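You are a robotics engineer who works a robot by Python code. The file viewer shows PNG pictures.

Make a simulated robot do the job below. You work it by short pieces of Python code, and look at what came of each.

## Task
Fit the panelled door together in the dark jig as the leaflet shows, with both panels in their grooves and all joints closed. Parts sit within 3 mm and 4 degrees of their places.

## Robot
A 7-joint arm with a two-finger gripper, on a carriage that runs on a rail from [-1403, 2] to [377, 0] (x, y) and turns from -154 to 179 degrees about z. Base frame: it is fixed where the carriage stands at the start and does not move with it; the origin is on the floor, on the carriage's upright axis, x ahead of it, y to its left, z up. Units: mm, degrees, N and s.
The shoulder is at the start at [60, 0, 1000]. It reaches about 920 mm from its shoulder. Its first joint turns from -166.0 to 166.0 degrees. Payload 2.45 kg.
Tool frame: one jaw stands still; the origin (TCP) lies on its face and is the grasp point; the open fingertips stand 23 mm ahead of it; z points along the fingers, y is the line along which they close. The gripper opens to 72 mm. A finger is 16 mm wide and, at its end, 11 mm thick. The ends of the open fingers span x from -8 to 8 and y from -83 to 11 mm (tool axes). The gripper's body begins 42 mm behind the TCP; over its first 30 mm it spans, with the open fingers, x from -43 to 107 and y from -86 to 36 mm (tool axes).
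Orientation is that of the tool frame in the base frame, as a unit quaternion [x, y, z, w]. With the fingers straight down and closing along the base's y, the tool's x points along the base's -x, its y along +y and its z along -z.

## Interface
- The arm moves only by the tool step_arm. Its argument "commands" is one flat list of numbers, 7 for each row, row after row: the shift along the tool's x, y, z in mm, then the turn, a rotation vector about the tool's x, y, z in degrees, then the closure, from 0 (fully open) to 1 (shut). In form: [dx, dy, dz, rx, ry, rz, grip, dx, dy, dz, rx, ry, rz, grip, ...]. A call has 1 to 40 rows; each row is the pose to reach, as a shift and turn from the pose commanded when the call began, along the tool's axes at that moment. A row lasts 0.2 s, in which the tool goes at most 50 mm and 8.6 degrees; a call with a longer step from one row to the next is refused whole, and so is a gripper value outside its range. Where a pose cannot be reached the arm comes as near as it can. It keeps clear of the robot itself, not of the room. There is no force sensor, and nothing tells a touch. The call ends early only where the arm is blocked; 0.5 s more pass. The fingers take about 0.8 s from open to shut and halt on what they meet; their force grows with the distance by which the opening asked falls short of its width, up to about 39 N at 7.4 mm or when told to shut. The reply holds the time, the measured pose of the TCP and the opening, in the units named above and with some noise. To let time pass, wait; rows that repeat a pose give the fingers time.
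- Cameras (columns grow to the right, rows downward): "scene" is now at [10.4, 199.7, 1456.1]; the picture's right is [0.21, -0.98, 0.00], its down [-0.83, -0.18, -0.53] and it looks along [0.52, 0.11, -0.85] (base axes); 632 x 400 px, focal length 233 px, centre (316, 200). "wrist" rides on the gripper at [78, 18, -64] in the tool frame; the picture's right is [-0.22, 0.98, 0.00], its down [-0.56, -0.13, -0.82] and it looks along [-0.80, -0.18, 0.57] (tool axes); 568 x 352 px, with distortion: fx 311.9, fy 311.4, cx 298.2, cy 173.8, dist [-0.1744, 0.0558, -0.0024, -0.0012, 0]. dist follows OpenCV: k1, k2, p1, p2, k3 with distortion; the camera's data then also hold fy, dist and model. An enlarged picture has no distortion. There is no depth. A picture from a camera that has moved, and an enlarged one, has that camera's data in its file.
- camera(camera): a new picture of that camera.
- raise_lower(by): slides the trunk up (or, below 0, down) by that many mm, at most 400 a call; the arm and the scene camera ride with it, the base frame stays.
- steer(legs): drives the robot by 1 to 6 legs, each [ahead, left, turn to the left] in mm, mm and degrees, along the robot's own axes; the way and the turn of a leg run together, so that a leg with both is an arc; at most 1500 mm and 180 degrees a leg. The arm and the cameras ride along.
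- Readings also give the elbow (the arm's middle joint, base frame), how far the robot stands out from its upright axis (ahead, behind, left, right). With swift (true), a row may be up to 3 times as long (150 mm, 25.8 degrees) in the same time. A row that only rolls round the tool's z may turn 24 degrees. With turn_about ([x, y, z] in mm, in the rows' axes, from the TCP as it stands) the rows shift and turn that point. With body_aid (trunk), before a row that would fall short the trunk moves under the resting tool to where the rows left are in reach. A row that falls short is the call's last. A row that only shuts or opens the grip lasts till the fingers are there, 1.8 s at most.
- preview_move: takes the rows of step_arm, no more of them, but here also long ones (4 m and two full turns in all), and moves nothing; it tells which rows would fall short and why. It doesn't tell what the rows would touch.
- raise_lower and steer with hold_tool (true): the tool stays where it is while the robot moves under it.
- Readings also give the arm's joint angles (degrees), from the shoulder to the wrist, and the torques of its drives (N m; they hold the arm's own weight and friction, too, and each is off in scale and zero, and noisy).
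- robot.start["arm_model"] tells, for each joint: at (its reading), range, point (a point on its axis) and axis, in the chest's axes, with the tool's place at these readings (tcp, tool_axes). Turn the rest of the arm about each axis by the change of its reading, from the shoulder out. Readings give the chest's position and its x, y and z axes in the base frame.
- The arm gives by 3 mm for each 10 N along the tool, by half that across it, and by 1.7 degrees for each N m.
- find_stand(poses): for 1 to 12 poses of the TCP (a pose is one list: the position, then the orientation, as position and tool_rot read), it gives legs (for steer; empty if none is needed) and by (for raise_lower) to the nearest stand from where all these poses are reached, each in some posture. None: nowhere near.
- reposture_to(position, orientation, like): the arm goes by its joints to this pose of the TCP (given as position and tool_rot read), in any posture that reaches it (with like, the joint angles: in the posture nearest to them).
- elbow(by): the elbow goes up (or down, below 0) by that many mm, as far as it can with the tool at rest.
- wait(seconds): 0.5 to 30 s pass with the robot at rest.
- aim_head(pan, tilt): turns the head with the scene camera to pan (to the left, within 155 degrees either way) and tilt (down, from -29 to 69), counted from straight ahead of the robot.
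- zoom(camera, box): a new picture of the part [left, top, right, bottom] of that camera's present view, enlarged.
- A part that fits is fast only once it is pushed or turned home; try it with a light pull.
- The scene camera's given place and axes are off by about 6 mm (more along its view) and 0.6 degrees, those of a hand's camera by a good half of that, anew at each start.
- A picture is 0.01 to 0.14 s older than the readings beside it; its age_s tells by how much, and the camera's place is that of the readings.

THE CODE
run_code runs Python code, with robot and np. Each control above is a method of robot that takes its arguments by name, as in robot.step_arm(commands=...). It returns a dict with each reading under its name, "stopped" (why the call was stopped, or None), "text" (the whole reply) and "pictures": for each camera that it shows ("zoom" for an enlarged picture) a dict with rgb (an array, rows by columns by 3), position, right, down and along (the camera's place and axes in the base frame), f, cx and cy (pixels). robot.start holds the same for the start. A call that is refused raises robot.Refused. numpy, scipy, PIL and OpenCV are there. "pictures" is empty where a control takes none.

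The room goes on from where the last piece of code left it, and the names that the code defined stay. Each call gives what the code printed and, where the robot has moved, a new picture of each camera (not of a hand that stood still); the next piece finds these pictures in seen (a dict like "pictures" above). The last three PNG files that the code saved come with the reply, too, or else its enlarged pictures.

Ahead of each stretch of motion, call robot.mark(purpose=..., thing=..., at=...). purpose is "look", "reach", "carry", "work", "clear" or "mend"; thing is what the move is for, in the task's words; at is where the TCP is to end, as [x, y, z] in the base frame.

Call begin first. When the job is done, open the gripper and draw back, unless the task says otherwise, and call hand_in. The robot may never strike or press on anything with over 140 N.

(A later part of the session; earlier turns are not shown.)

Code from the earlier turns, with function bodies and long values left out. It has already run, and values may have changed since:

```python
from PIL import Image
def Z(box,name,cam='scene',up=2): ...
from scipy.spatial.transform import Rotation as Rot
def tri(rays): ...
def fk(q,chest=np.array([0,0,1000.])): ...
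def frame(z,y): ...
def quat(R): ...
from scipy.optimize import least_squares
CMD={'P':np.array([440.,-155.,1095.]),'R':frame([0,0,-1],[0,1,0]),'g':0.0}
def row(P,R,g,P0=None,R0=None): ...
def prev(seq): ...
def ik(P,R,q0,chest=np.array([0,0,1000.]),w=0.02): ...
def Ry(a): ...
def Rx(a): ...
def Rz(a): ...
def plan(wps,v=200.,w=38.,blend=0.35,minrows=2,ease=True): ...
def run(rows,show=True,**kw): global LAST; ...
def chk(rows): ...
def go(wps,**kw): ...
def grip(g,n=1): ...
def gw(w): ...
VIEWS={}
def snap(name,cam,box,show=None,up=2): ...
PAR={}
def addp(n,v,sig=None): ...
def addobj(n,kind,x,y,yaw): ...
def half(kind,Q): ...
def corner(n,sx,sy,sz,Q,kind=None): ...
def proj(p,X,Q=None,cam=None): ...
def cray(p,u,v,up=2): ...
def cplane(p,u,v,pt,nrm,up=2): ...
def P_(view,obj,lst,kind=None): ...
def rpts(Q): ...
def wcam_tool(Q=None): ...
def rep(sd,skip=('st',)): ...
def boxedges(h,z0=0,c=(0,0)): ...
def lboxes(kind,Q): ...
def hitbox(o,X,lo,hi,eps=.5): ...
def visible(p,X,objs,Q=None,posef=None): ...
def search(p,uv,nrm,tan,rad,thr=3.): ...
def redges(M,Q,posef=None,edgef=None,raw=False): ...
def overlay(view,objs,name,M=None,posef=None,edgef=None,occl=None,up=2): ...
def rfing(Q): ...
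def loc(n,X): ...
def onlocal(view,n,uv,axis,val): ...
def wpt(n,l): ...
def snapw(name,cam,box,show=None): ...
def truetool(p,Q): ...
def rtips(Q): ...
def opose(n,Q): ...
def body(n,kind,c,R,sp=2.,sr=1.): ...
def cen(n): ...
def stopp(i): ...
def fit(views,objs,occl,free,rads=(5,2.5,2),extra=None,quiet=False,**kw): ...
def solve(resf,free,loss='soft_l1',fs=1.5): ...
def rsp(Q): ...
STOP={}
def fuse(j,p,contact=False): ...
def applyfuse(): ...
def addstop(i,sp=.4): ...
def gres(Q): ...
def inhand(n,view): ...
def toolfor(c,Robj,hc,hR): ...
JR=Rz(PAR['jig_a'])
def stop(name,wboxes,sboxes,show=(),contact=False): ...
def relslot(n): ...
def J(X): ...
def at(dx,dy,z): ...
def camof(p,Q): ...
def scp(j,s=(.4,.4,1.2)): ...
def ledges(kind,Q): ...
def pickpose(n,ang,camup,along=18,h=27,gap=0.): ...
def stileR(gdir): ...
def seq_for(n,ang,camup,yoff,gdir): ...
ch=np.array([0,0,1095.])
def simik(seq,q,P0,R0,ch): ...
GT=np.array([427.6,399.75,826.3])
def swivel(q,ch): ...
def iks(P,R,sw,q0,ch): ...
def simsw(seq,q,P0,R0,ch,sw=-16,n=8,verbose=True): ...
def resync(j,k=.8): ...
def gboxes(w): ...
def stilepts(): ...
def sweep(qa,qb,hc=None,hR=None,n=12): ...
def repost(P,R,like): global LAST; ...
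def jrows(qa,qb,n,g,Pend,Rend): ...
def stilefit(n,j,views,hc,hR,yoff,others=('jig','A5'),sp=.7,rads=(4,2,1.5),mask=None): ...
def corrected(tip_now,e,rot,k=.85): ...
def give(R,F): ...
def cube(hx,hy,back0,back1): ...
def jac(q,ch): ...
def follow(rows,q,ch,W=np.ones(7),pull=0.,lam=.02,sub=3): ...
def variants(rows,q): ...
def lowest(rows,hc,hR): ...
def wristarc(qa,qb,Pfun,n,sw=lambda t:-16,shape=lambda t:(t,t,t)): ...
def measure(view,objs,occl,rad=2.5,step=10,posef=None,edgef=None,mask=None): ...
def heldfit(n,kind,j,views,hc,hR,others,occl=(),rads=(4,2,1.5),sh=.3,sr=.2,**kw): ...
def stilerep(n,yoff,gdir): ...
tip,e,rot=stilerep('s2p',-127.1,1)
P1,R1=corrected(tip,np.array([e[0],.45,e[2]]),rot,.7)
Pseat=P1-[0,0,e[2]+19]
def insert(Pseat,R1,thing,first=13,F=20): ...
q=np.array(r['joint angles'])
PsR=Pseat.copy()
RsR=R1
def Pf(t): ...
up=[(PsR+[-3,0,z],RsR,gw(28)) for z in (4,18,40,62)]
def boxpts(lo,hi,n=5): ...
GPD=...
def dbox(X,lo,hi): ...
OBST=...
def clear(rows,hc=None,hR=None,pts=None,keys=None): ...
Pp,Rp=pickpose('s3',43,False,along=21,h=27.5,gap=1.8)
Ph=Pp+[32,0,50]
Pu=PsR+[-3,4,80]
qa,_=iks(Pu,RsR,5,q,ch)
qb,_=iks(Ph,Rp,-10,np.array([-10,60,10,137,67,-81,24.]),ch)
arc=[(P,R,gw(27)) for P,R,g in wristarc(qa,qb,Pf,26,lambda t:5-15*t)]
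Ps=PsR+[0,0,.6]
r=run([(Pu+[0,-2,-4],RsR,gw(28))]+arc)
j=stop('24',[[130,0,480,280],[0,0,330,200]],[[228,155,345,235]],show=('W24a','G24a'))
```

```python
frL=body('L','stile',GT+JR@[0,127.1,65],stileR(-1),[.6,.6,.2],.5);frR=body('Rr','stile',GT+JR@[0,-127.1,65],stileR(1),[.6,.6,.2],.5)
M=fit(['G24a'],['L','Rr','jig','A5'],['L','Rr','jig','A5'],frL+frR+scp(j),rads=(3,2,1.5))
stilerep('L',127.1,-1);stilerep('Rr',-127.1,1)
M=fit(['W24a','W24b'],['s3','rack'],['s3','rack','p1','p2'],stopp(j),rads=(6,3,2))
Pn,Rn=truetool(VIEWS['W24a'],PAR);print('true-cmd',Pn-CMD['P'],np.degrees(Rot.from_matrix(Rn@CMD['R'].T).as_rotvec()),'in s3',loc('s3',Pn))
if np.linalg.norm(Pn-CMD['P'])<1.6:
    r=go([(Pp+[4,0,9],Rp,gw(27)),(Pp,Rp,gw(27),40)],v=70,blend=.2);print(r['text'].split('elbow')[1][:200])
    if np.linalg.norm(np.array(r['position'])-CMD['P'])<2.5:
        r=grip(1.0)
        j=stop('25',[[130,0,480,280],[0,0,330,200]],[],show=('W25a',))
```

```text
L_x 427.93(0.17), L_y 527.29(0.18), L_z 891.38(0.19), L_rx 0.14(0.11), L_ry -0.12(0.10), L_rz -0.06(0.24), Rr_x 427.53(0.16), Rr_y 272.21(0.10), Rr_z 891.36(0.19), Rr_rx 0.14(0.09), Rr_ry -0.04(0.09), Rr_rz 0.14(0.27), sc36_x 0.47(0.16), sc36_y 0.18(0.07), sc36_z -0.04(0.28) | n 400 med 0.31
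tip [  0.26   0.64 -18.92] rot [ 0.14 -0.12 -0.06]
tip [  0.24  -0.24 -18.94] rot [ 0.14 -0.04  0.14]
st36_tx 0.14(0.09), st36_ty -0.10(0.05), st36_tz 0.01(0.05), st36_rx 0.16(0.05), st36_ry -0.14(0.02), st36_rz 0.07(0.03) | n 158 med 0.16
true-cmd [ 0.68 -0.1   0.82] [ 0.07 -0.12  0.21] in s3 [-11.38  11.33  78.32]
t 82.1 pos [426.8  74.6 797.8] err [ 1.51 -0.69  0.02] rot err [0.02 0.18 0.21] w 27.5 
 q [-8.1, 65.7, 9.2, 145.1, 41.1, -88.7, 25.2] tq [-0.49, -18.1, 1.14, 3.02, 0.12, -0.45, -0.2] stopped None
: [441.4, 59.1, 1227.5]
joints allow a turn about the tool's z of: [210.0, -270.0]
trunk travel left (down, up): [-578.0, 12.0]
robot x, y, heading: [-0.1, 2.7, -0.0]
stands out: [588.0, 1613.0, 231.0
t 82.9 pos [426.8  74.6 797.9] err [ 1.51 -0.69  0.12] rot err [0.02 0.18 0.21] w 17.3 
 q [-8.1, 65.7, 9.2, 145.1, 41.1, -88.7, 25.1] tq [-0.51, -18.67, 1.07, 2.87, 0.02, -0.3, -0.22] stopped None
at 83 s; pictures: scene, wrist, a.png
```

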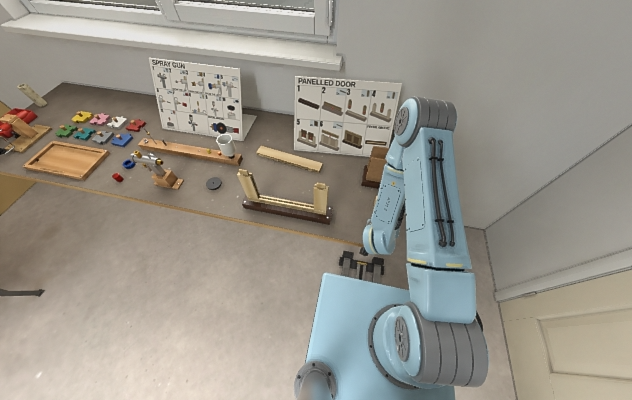

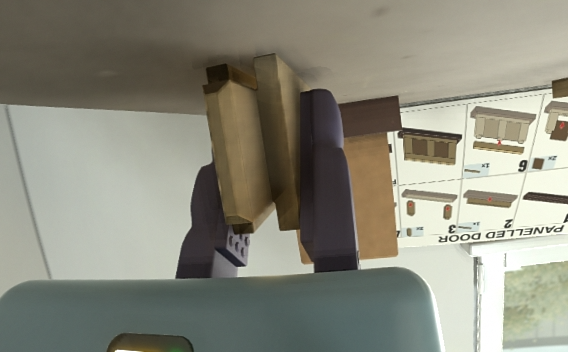

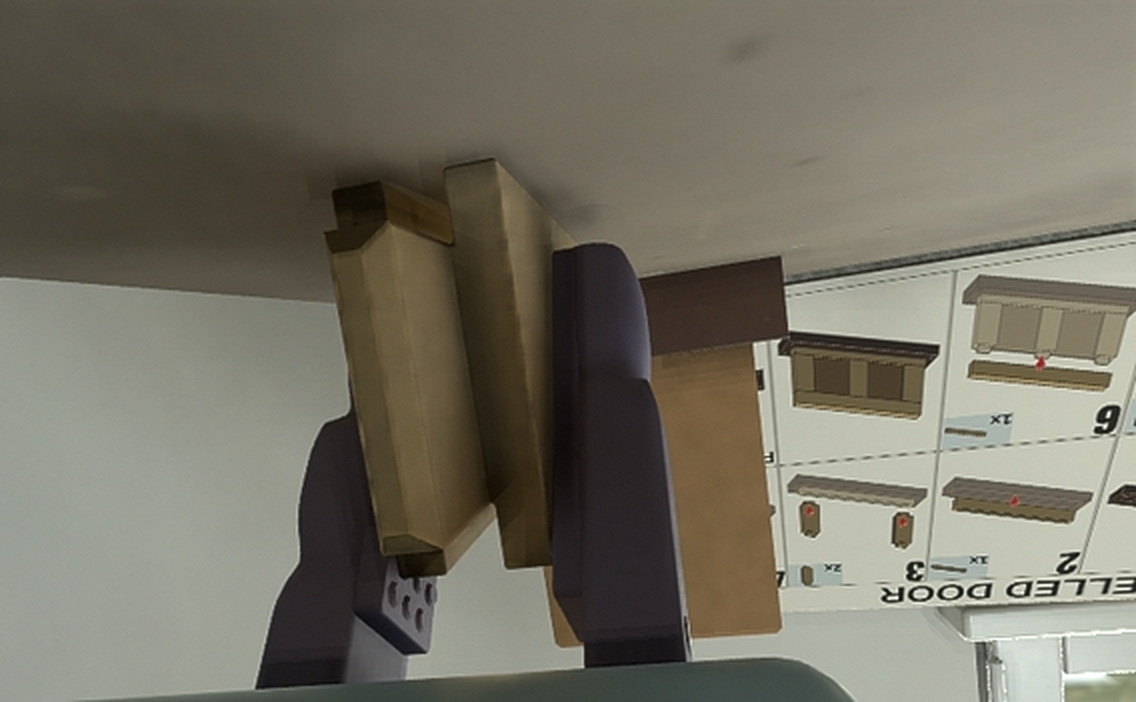

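```python
o,R=opose('s3',PAR)
fr=body('s3h','stile',o+R@[0,1.8,22.05],R,[.4,.8,.15],[.3,.12,.3])
M=fit(['W25a','W25b'],['s3h','rack'],['s3h','rack','p1','p2'],stopp(j)+fr,rads=(5,3,2))
overlay('W25a',['s3h','rack'],'a.png',M)
hc,hR=inhand('s3h','W25a');print(hc,np.degrees(Rot.from_matrix(hR@(Rp.T@R).T).as_rotvec()))
Pt,Rt=toolfor(GT+JR@[0,0,65.0],stileR(-1),hc,hR);print(Pt,Rt)
q=np.array(r['joint angles'])
for q0 in ([-31,50,21,104,100,30,10],[-31,50,21,104,-50,-30,170]):
    for sw in (-35,-16,0,20):
        a,e=iks(Pt+[0,0,20],Rt,sw,np.array(q0,float),ch);print(sw,a.round(),round(e,1))
Pl=Pp+[32,6,55];Pe=Pt+[0,0,42]
qa,_=iks(Pl,Rp,-10,q,ch);qb,_=iks(Pe,Rt,-10,np.array([-31,50,21,104,100,30,10.]),ch);print(qa,qb)
from scipy.interpolate import PchipInterpolator,CubicSpline
cs=CubicSpline([0,.25,.5,.75,1],[Pl,[482,150,940],[492,250,1015],[480,345,1030],Pe],bc_type='natural')
rowsB=[(Pp+(Pl-Pp)*t,Rp,1) for t in (.12,.38,.7)]+wristarc(qa,qb,cs,24,lambda t:-10);rowsB[-1]=(Pe,Rt,1)
an=[np.degrees(Rot.from_matrix(a[1].T@b[1]).magnitude()) for a,b in zip(rowsB,rowsB[1:])];print(sum(an),max(an),chk(rowsB+[(Pt,Rt,1)]))
variants(rowsB+[(Pt,Rt,1)],q);clear(rowsB+[(Pt,Rt,1)],hc,hR,keys=['right','left','rail','panels'])
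```

```text
st38_tx 0.00(0.28), st38_ty -0.04(0.25), st38_tz 0.29(0.15), st38_rx 0.03(0.09), st38_ry -0.10(0.05), st38_rz 0.02(0.08), s3h_x 469.22(0.28), s3h_y 65.86(0.24), s3h_z 792.38(0.13), s3h_rx -0.15(0.13), s3h_ry -0.01(0.11), s3h_rz -0.14(0.13) | n 73 med 0.21
[-27.43  -8.92  33.79] [0.34 0.01 0.2 ]
[436.21 393.72 934.46] [[-0.    1.    0.01]
 [ 0.68 -0.    0.73]
 [ 0.73  0.01 -0.68]]
-35 [ -2.  53.  46. 116. 118.   8.  -5.] 0.0
-16 [-18.  45.  23. 116.  97.  27.  14.] 0.0
0 [-35.  43.   0. 116.  93.  44.  17.] 0.0
20 [-56.  47. -28. 116.  90.  65.  17.] 0.0
-35 [ -2.  53.  46. 116. -58.  -8. 179.] 0.0
-16 [-18.  45.  23. 116. -69. -27. 208.] 0.0
0 [-35.  43.   0. 116. -65. -44. 220.] 0.0
20 [-56.  47. -28. 116. -55. -65. 233.] 0.0
[ -6.4   54.34  11.53 144.44  38.95 -74.28  15.89] [-23.27  41.05  15.35 116.05  90.65  32.74  21.27]
126.67086670886394 7.027938813813513 every row is in reach
    end [-20.  47.  20. 116. 100.  30.   9.] sw -15 err 0.0 margin 2(j4) maxstep 12
    end [ -5.  54.  41. 116. 116.  13.  -6.] sw -32 err 0.0 margin 2(j4) maxstep 12
    end [-21.  47.  19. 116.  99.  31.  10.] sw -14 err 0.0 margin 2(j4) maxstep 11
    end [ -3.  55.  43. 116. 124.  10. -14.] sw -35 err 0.0 margin 2(j4) maxstep 13
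   right [138, 132, 126, 117, 111, 106, 97, 82, 63, 43, 21, 12, 26, 28, 36, 38, 39, 42, 43, 44, 47, 46, 39, 36, 35, 33, 30, 8]
   left [375, 371, 367, 357, 349, 341, 332, 324, 306, 284, 261, 239, 221, 207, 197, 191, 187, 181, 166, 151, 136, 122, 111, 102, 94, 88, 83, 83]
   rail [119, 119, 123, 118, 112, 107, 104, 106, 109, 117, 128, 134, 142, 147, 151, 158, 164, 156, 143, 128, 110, 93, 72, 54, 38, 28, 23, 0]
   panels [45, 37, 31, 23, 20, 18, 15, 12, 11, 10, 9, 19, 40, 62, 80, 100, 121, 144, 167, 191, 213, 232, 247, 238, 230, 224, 217, 191]
at 83 s; pictures: scene, wrist, a.png
```

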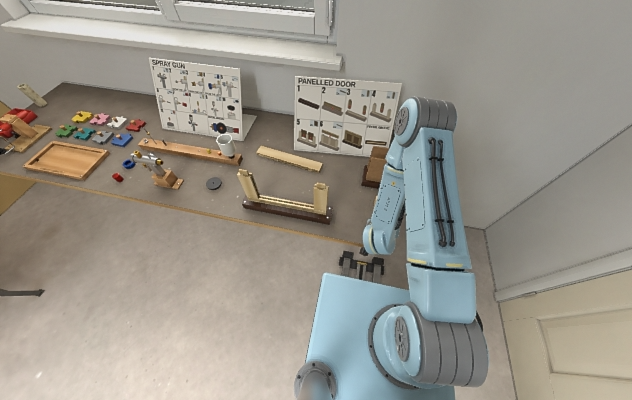

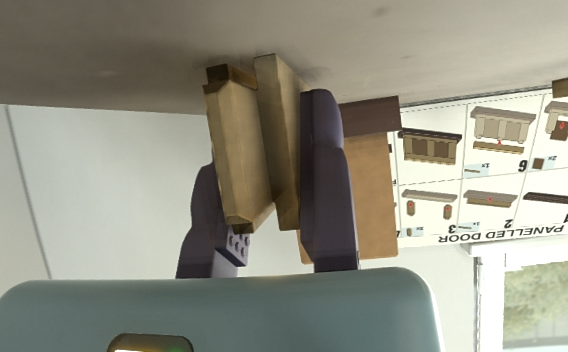

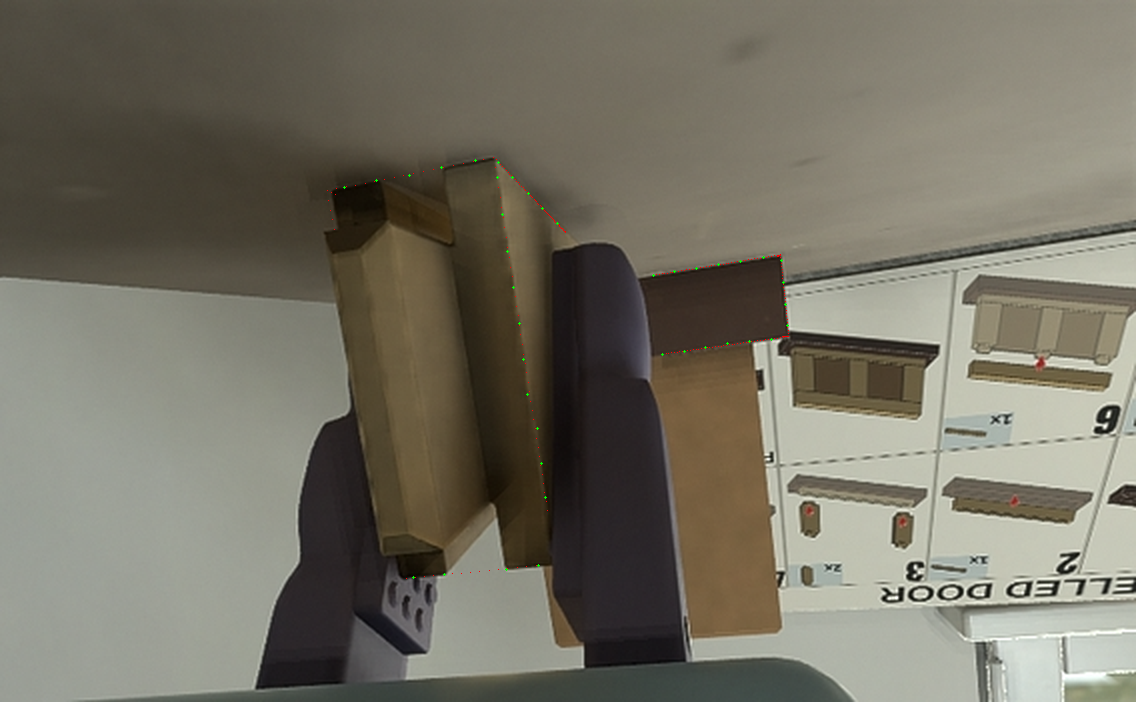

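```python
def wristarc_q(qa,qb,Pfun,n,sw=lambda t:-16,shape=lambda t:(t,t,t)):
    out=[];qq=qa.copy();Qs=[]
    for k in range(1,n+1):
        u=k/n;t=.5*u+.5*(3*u*u-2*u**3);w=qa[4:]+(qb[4:]-qa[4:])*np.array(shape(t))
        s_=least_squares(lambda x:np.r_[fk(np.r_[x,w],ch)[0]-Pfun(t),swivel(np.r_[x,w],ch)-sw(t)],qq[:4]);qq=np.r_[s_.x,w]
        out.append((Pfun(t),fk(qq,ch)[1],1));Qs.append(qq)
    return out,np.array(Qs)
Pl=Pp+[28,3,50];qa,_=iks(Pl,Rp,-10,q,ch)
for kn in ([[462,115,960],[490,215,1040],[482,335,1040]],[[458,110,955],[495,200,1040],[490,330,1045]]):
    cs=CubicSpline([0,.25,.5,.75,1],[Pl]+kn+[Pe],bc_type='natural')
    a,Qs=wristarc_q(qa,qb,cs,24,lambda t:-10);rowsB=[(Pp+(Pl-Pp)*t,Rp,1) for t in (.12,.38,.7)]+a;rowsB[-1]=(Pe,Rt,1)
    print(Qs[:,3].max(),max(np.linalg.norm(a[0]-b[0]) for a,b in zip(rowsB,rowsB[1:])),max(np.degrees(Rot.from_matrix(a[1].T@b[1]).magnitude()) for a,b in zip(rowsB,rowsB[1:])))
    clear(rowsB,hc,hR,keys=['right','panels'])
```

```text
145.8441755734292 28.028244901903715 7.02078822165727
   right [138, 134, 129, 124, 123, 123, 118, 110, 96, 79, 63, 54, 59, 63, 58, 57, 51, 48, 49, 52, 51, 50, 41, 37, 35, 33, 30]
   panels [46, 39, 32, 29, 30, 30, 31, 32, 32, 32, 36, 42, 49, 55, 70, 89, 106, 128, 154, 180, 206, 227, 246, 239, 231, 224, 217]
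146.11410432725918 29.008998149262645 6.977852637580911
   right [138, 134, 129, 124, 123, 123, 119, 113, 100, 84, 68, 59, 60, 67, 68, 68, 59, 56, 56, 54, 51, 53, 44, 38, 36, 33, 30]
   panels [46, 39, 32, 30, 31, 33, 34, 35, 37, 36, 36, 40, 46, 51, 59, 78, 95, 118, 145, 173, 200, 222, 243, 238, 230, 224, 217]
at 83 s; pictures: none, as the robot has not moved
```

```python
Pl=Pp+[31,5,50];qa,_=iks(Pl,Rp,-10,q,ch)
cs=CubicSpline([0,.25,.5,.75,1],[Pl,[468,126,960],[492,220,1040],[482,338,1038],Pe],bc_type='natural')
a,Qs=wristarc_q(qa,qb,cs,24,lambda t:-10);rowsB=[(Pp+(Pl-Pp)*t+[0,0,2],Rp,1) for t in (.1,.36,.7)]+a;rowsB[-1]=(Pe,Rt,1)
print(Qs[:,3].max(),chk(rowsB));clear(rowsB,hc,hR,keys=['right','panels'])
robot.mark(purpose='carry',thing='middle upright',at=list(map(float,Pt)))
r=run(rowsB);print(r['text'].split('elbow')[1][:300])
j=stop('26',[[130,0,480,280],[0,0,568,352]],[[250,150,345,228],[268,182,310,218],[232,170,345,235]],show=('G26a','G26b'))
```

```text
144.865840168108 every row is in reach
   right [138, 133, 127, 120, 118, 117, 110, 100, 85, 67, 53, 47, 55, 60, 57, 56, 51, 47, 49, 50, 50, 49, 41, 37, 36, 33, 30]
   panels [46, 38, 31, 26, 26, 26, 25, 26, 25, 25, 31, 39, 47, 57, 73, 91, 108, 131, 157, 183, 209, 229, 248, 238, 231, 224, 217]
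t 88.9 pos [435.5 393.2 976.7] err [-0.71 -0.52  0.24] rot err [ 0.02 -0.4  -0.02] w 17.3 
 q [-15.9, 42.8, 25.5, 116.3, 93.1, 25.3, 19.6] tq [-1.07, -18.73, 3.22, -4.14, 0.3, 1.17, -0.04] stopped None
: [344.8, 96.2, 1370.3]
joints allow a turn about the tool's z of: [220.0, -190.0]
trunk travel left (down, up): [-578.0, 12.0]
robot x, y, heading: [-0.1, 2.7, -0.0]
stands out: [588.0, 1613.0, 417.0, 218.0]
chest position: [0.3, -0.6, 1094.5]
chest axes: [[1.0, 0.0, 0.0], [0.0, 1.0, 0.0], [0.0, 0.
at 89 s; pictures: scene, wrist, a.png, b.png
```

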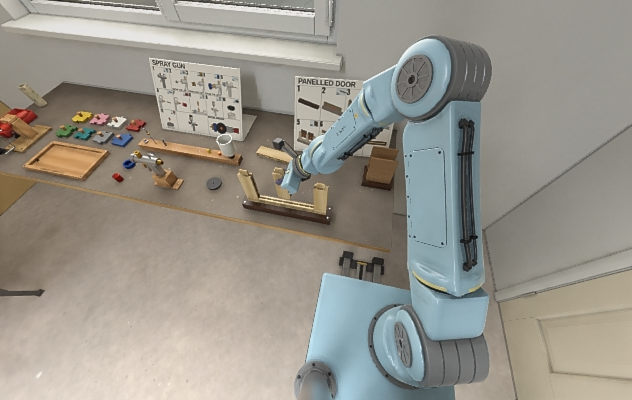

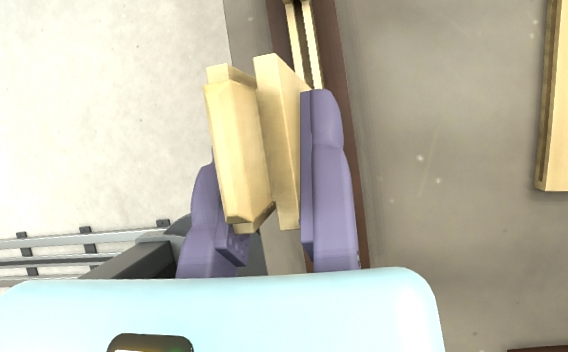

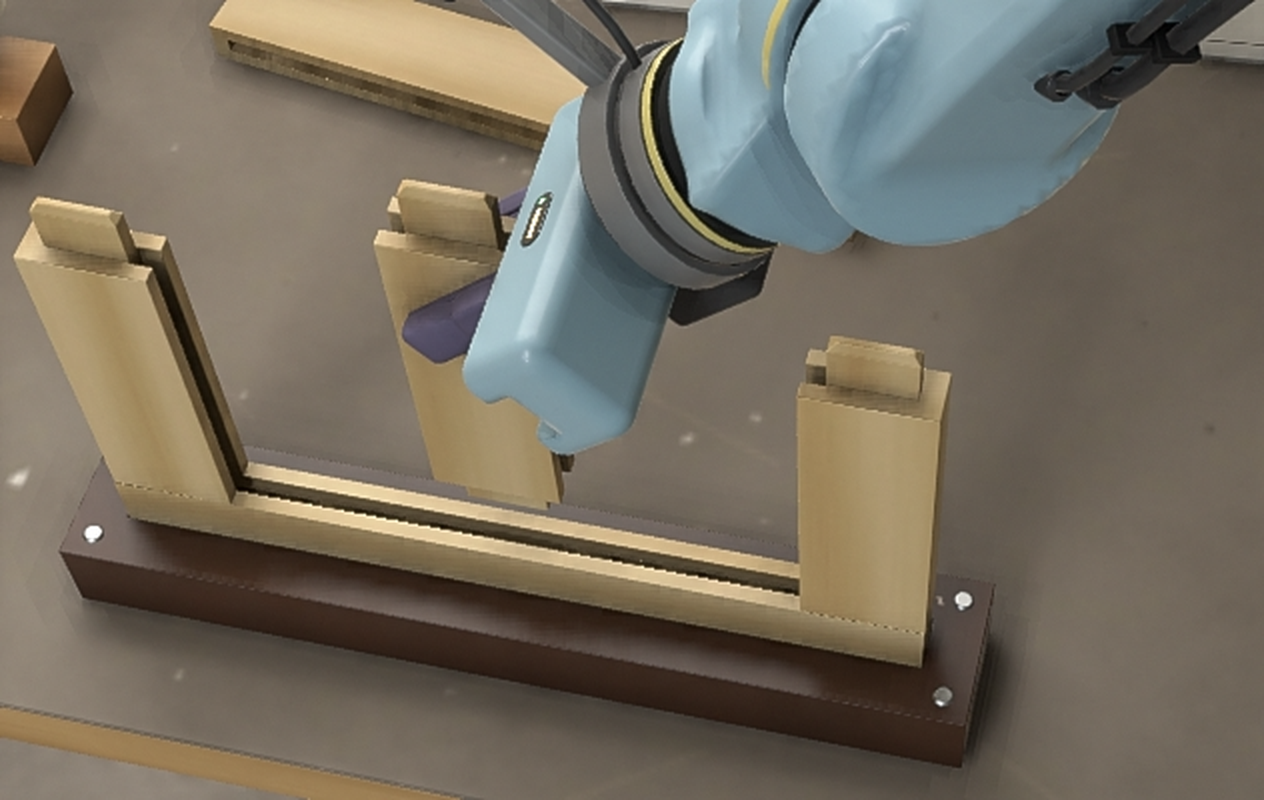

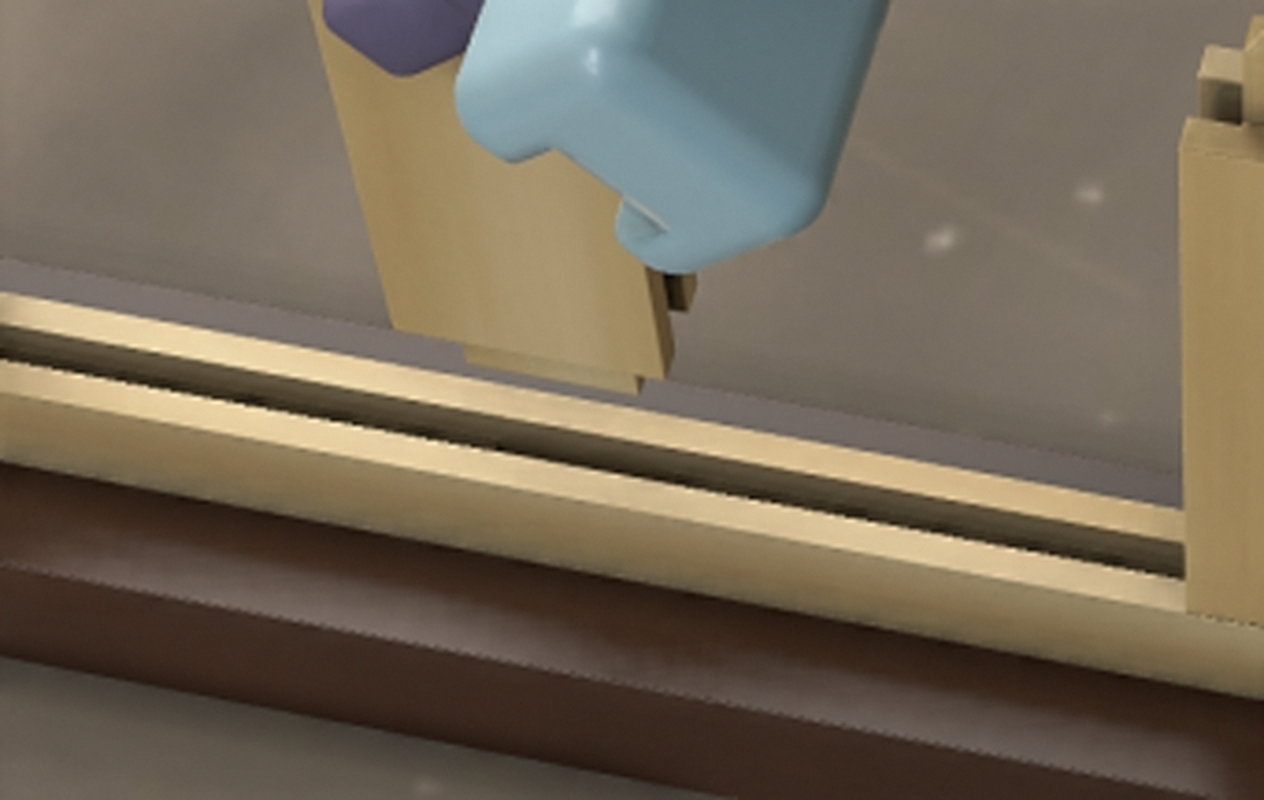

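```python
P,R=STOP[j];print('prior tip',JR.T@(P+R@(hc+hR@[84,0,0])-GT))
M=heldfit('s3p','stile',j,['W26a','W26b','G26a','G26b'],hc,hR,['jig','A5','B','L','Rr'],occl=['p1','p2'])
tip,e,rot=stilerep('s3p',0,-1)
overlay('G26a',['s3p','jig','A5','L','Rr'],'a.png',M);overlay('W26a',['s3p','jig','A5','L','B'],'b.png',M)
P,R=truetool(VIEWS['G26a'],PAR)
for uv in [(684,326),(760,294),(768,255),(826,253)]:
    print([ (R.T@(cplane('G26a',*uv,[x,0,0],[1,0,0])-P)).round() for x in (418,428,437)])
```

```text
prior tip [ 0.38 -0.24 23.08]
s3p_x 427.76(0.06), s3p_y 400.66(0.07), s3p_z 932.58(0.12), s3p_rx -0.09(0.07), s3p_ry -0.31(0.06), s3p_rz -0.10(0.10), sc39_x 0.30(0.09), sc39_y -0.03(0.04), sc39_z 0.11(0.14), st39_tx -0.22(0.09), st39_ty 1.10(0.09), st39_tz -0.49(0.11), st39_rx 0.01(0.05), st39_ry 0.02(0.03), st39_rz -0.26(0.03) | n 1166 med 0.40
tip [ 1.08  0.77 22.29] rot [-0.1  -0.63 -0.1 ]
[array([-40., -17., -53.]), array([-48.,  -7., -41.]), array([-55.,   2., -31.])]
[array([-40., -17., -85.]), array([-48.,  -7., -74.]), array([-55.,   2., -64.])]
[array([ -29.,  -16., -100.]), array([-36.,  -7., -89.]), array([-43.,   2., -80.])]
[array([ -36.,  -16., -116.]), array([ -44.,   -6., -105.]), array([-51.,   3., -96.])]
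at 89 s; pictures: a.png, b.png
```

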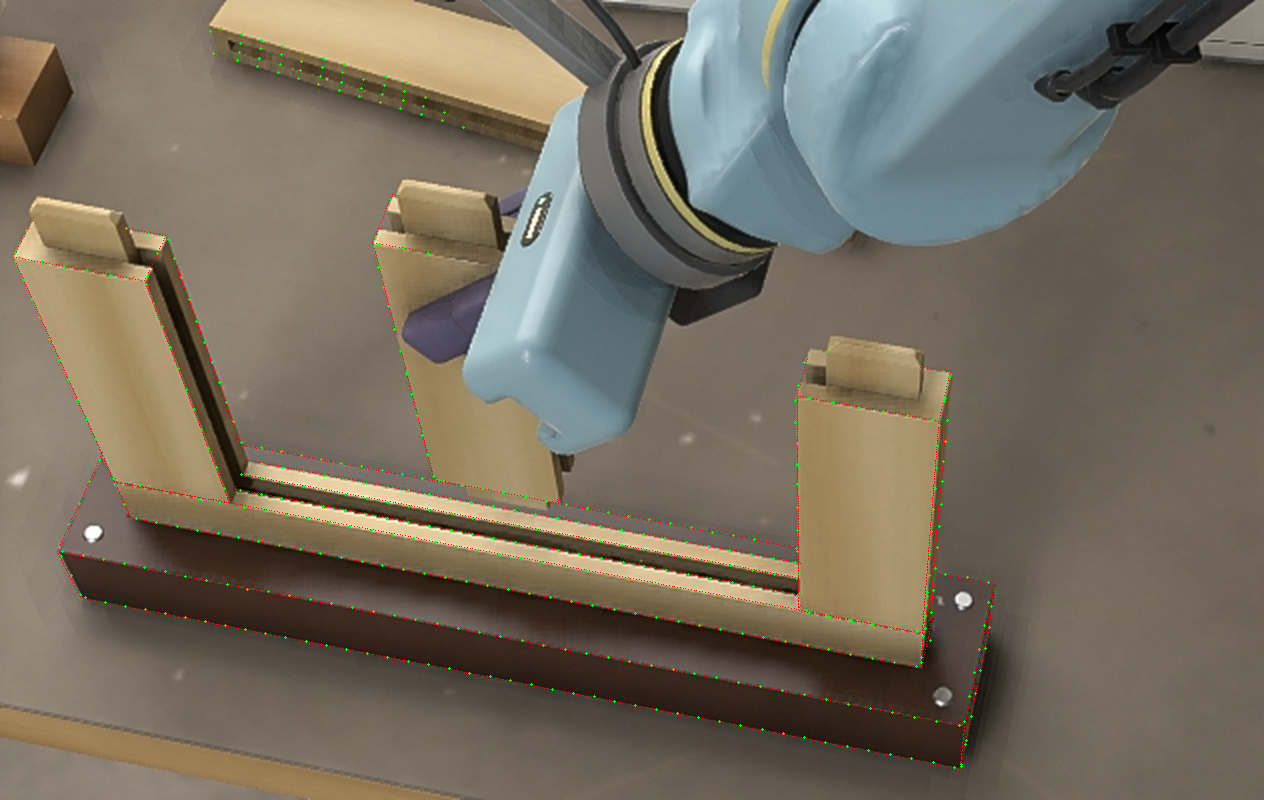

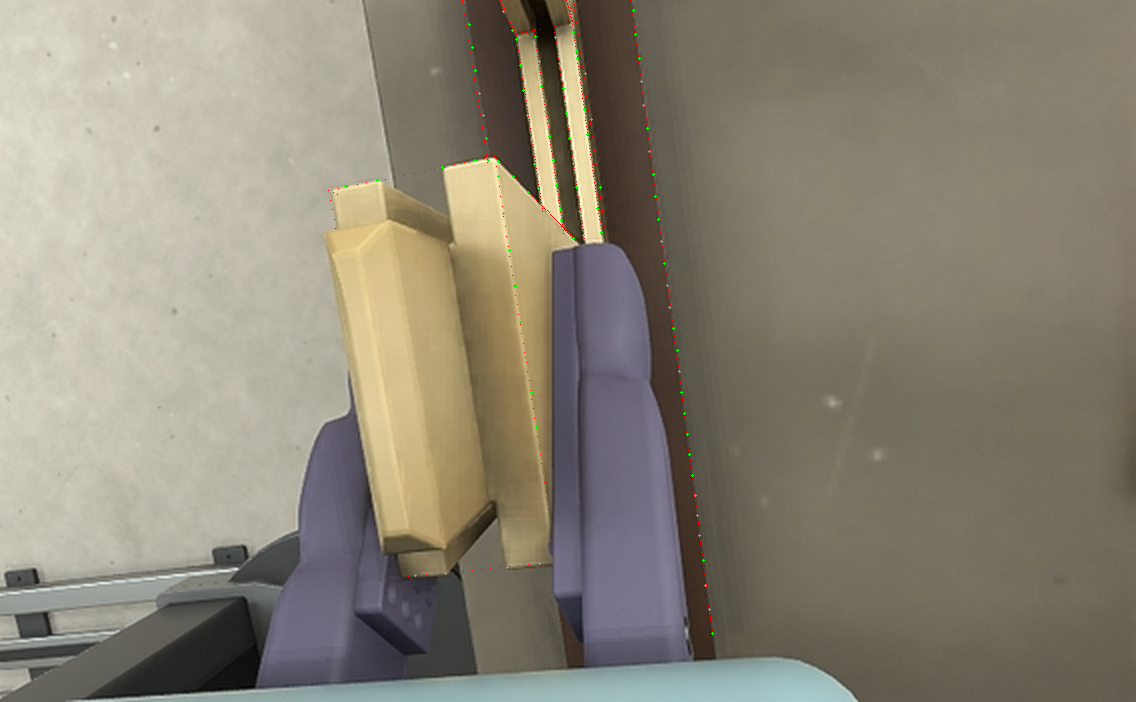

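```python
P1,R1=corrected(tip,e-[.25,.1,0],rot,.75);Pseat=P1-[0,0,e[2]+19];print(Pseat)
r=go([(Pseat+[0,0,27],R1,1,45),(Pseat+[0,0,14],R1,1,18),(Pseat+[0,0,8],R1,1,15)],blend=.15)
j=stop('27',[[130,0,480,280]],[[250,150,345,228],[295,162,340,200]],show=('G27a','G27b'),contact=True)
```

```text
[436.44 392.89 935.1 ]
t 91.1 pos [437.3 392.3 942.6] err [ 0.86 -0.59 -0.5 ] rot err [-0.13 -0.37 -0.23] w 17.3 
 q [-17.3, 46.9, 23.3, 116.0, 99.1, 27.1, 11.0] tq [-0.64, -20.1, 3.66, -3.69, 0.14, 0.96, 0.05] stopped None
at 91 s; pictures: scene, wrist, a.png, b.png
```

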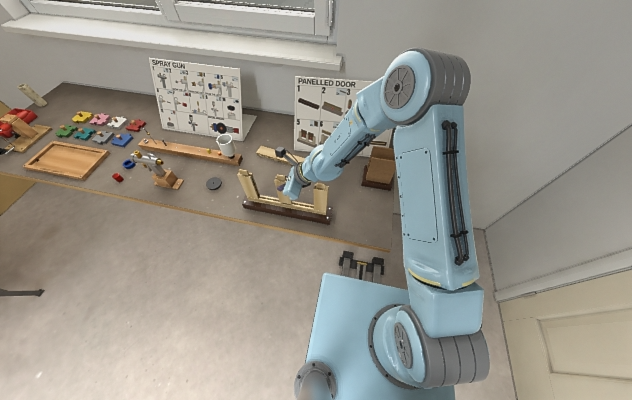

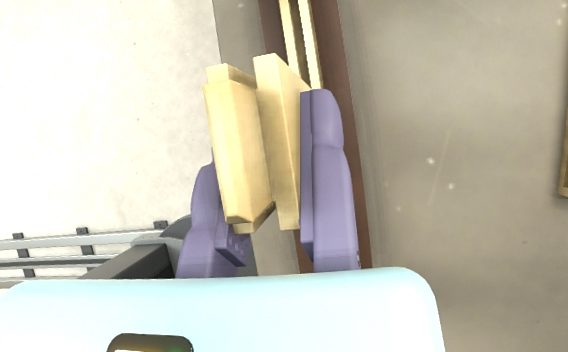

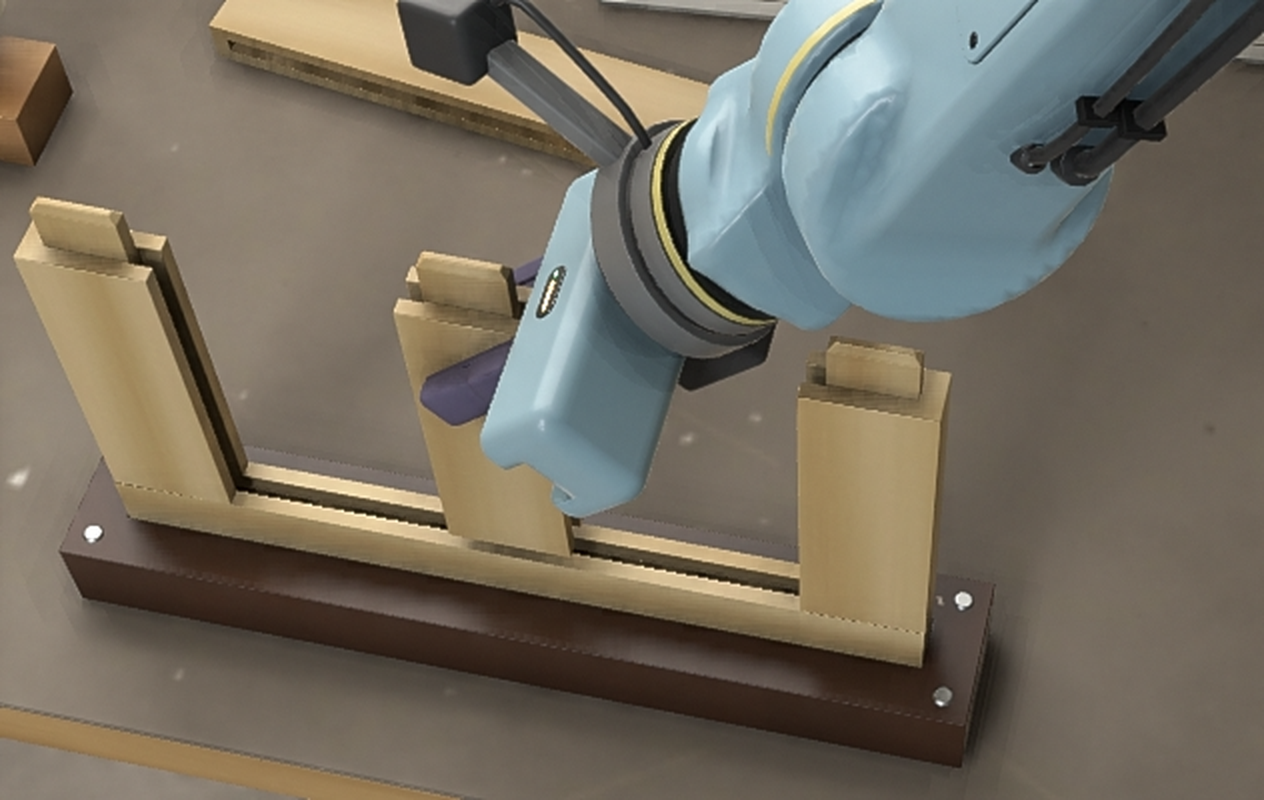

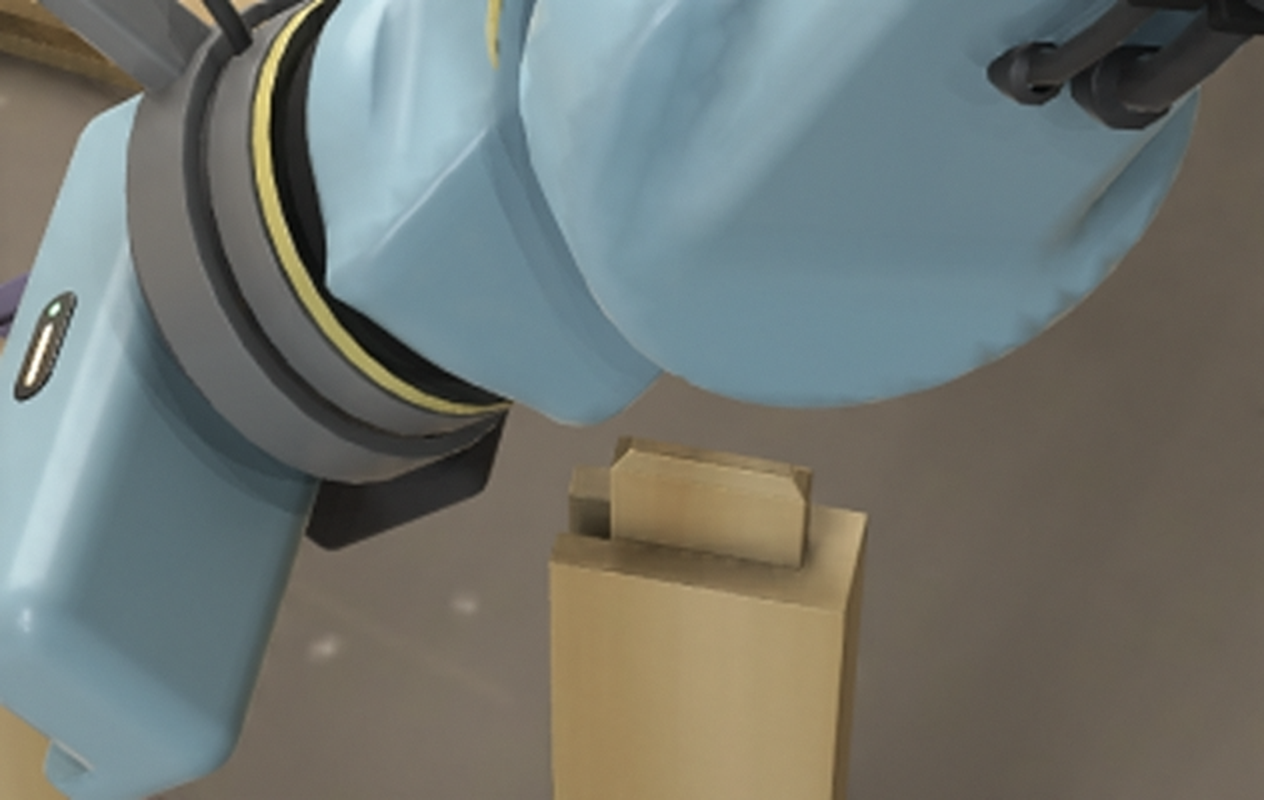

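```python
robot.mark(purpose='work',thing='middle upright',at=list(map(float,Pseat)))
r=go([(Pseat+[0,0,1],R1,1,15),(Pseat+give(R1,[0,0,-16]),R1,1,10)],blend=.1)
j=stop('28',[[130,0,480,280]],[[250,150,345,228],[270,185,335,222]],show=('G28a','G28b'),contact=True)
```

```text
t 92.6 pos [436.6 392.6 935.5] err [ 0.16 -1.49  3.91] rot err [ 0.13 -0.33 -0.12] w 17.3 
 q [-17.8, 47.9, 22.6, 115.7, 100.3, 27.7, 9.3] tq [-1.56, -14.43, 2.1, -2.15, 0.0, 0.01, -0.04] stopped None
at 93 s; pictures: scene, wrist, a.png, b.png
```

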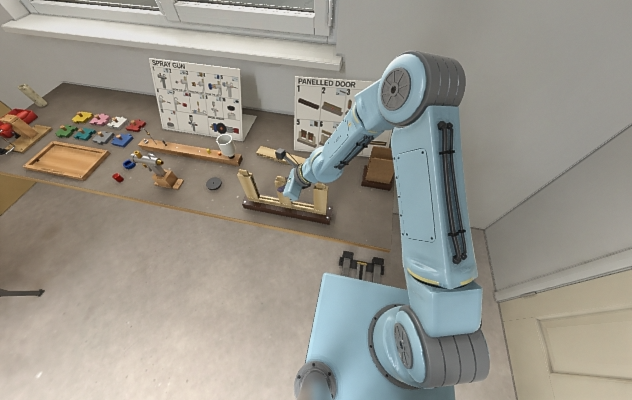

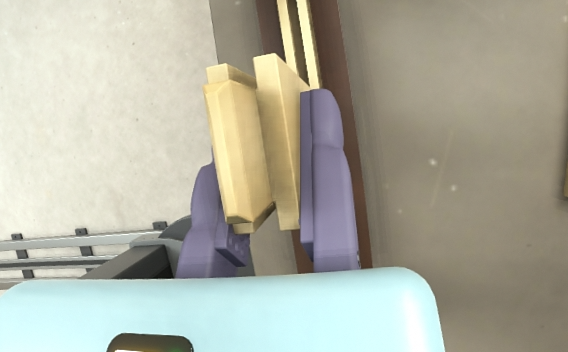

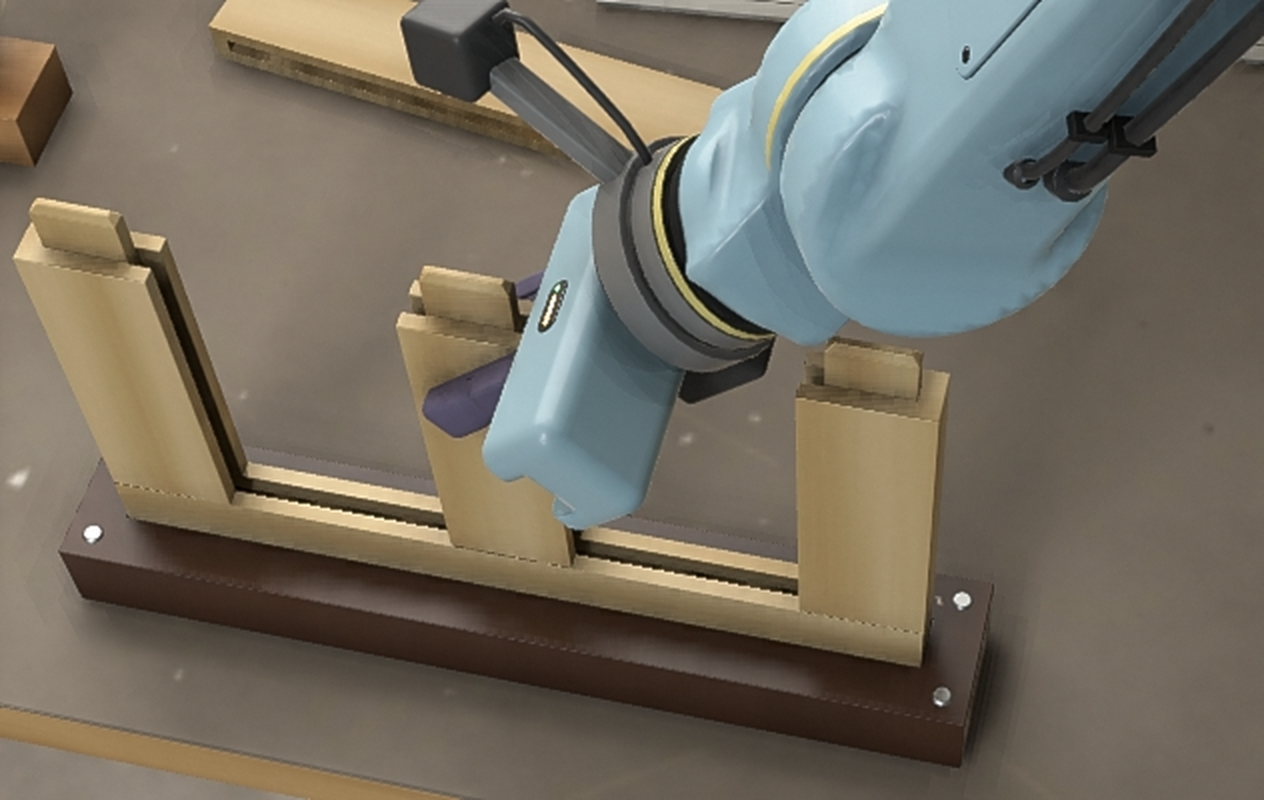

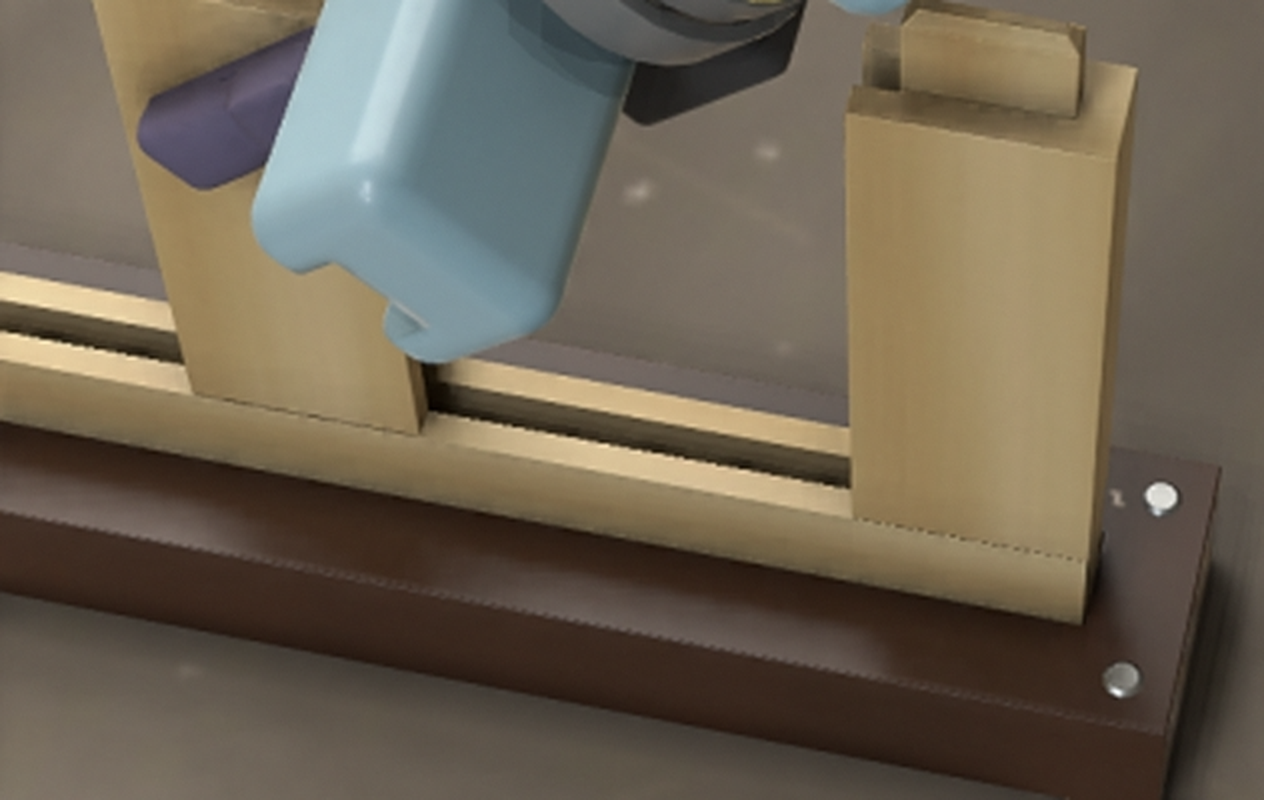

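```python
PsM=Pseat.copy();RsM=R1;q=np.array(r['joint angles'])
def T2(a,b): X,e=tri([cray(*a),cray(*b)]);return X,round(e[0],2)
for n,s_,w_,w2 in [('p1 tl',(504,260),(1086,342),(707,611)),('p1 tr',(876,318),(741,392),(378,462)),('p1 bl',(412,579),(902,122),(738,320)),('p1 br',(742,631),(624,172),(489,152))]:
    print(n,tri([cray('S5',*s_),cray('W0',*w_),cray('W1c',*w2)]))
for n,s_,w_ in [('p2 tl',(517,114),(980,474)),('p2 tr',(877,162),(684,513))]: print(n,T2(('S5',*s_),('W0',*w_)))
addp('PH',143,.01)
_half0=half
def half(kind,Q): return (Q['PT']/2,Q['PW']/2,Q['PH']) if kind=='panel' else _half0(kind,Q)
_ledges1=ledges
def ledges(kind,Q):
    if kind!='panel': return _ledges1(kind,Q)
    hx,hy,H=half(kind,Q);c=4
    E=[((sx*hx,sy*hy,c),(sx*hx,sy*hy,H-c)) for sx in(-1,1) for sy in(-1,1)]
    return np.array(E+[((0,-hy+c,z),(0,hy-c,z)) for z in (0,H)],float)
snapw('G28p','scene',[350,135,410,195],'c.png')
Z([0,0,1,1],'tmp.png') if False else None
im=Image.fromarray(VIEWS['W0']['rgb']).crop((340,170,420,215)).resize((960,540),Image.LANCZOS);im.save('a.png')
im=Image.fromarray(VIEWS['W1c']['rgb']).crop((170,205,250,265)).resize((960,720),Image.LANCZOS);im.save('b.png')
```

```text
p1 tl (array([619.52, 122.96, 918.91]), [np.float64(0.07768019376274791), np.float64(0.2563273175299311), np.float64(0.18573904168069913)])
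p1 tr (array([619.72,  26.46, 918.18]), [np.float64(0.49834013278608164), np.float64(0.34076952552900747), np.float64(0.21399942031115482)])
p1 bl (array([615.05, 123.  , 798.11]), [np.float64(0.3574696972933587), np.float64(0.6622916466231475), np.float64(0.7205407690045496)])
p1 br (array([614.84,  26.21, 797.86]), [np.float64(0.19354418319337408), np.float64(0.3511847862090838), np.float64(0.17904192374079045)])
p2 tl (array([679.9 , 123.34, 918.4 ]), np.float64(0.87))
p2 tr (array([681.68,  26.11, 917.7 ]), np.float64(0.71))
at 93 s; pictures: c.png, a.png, b.png
```

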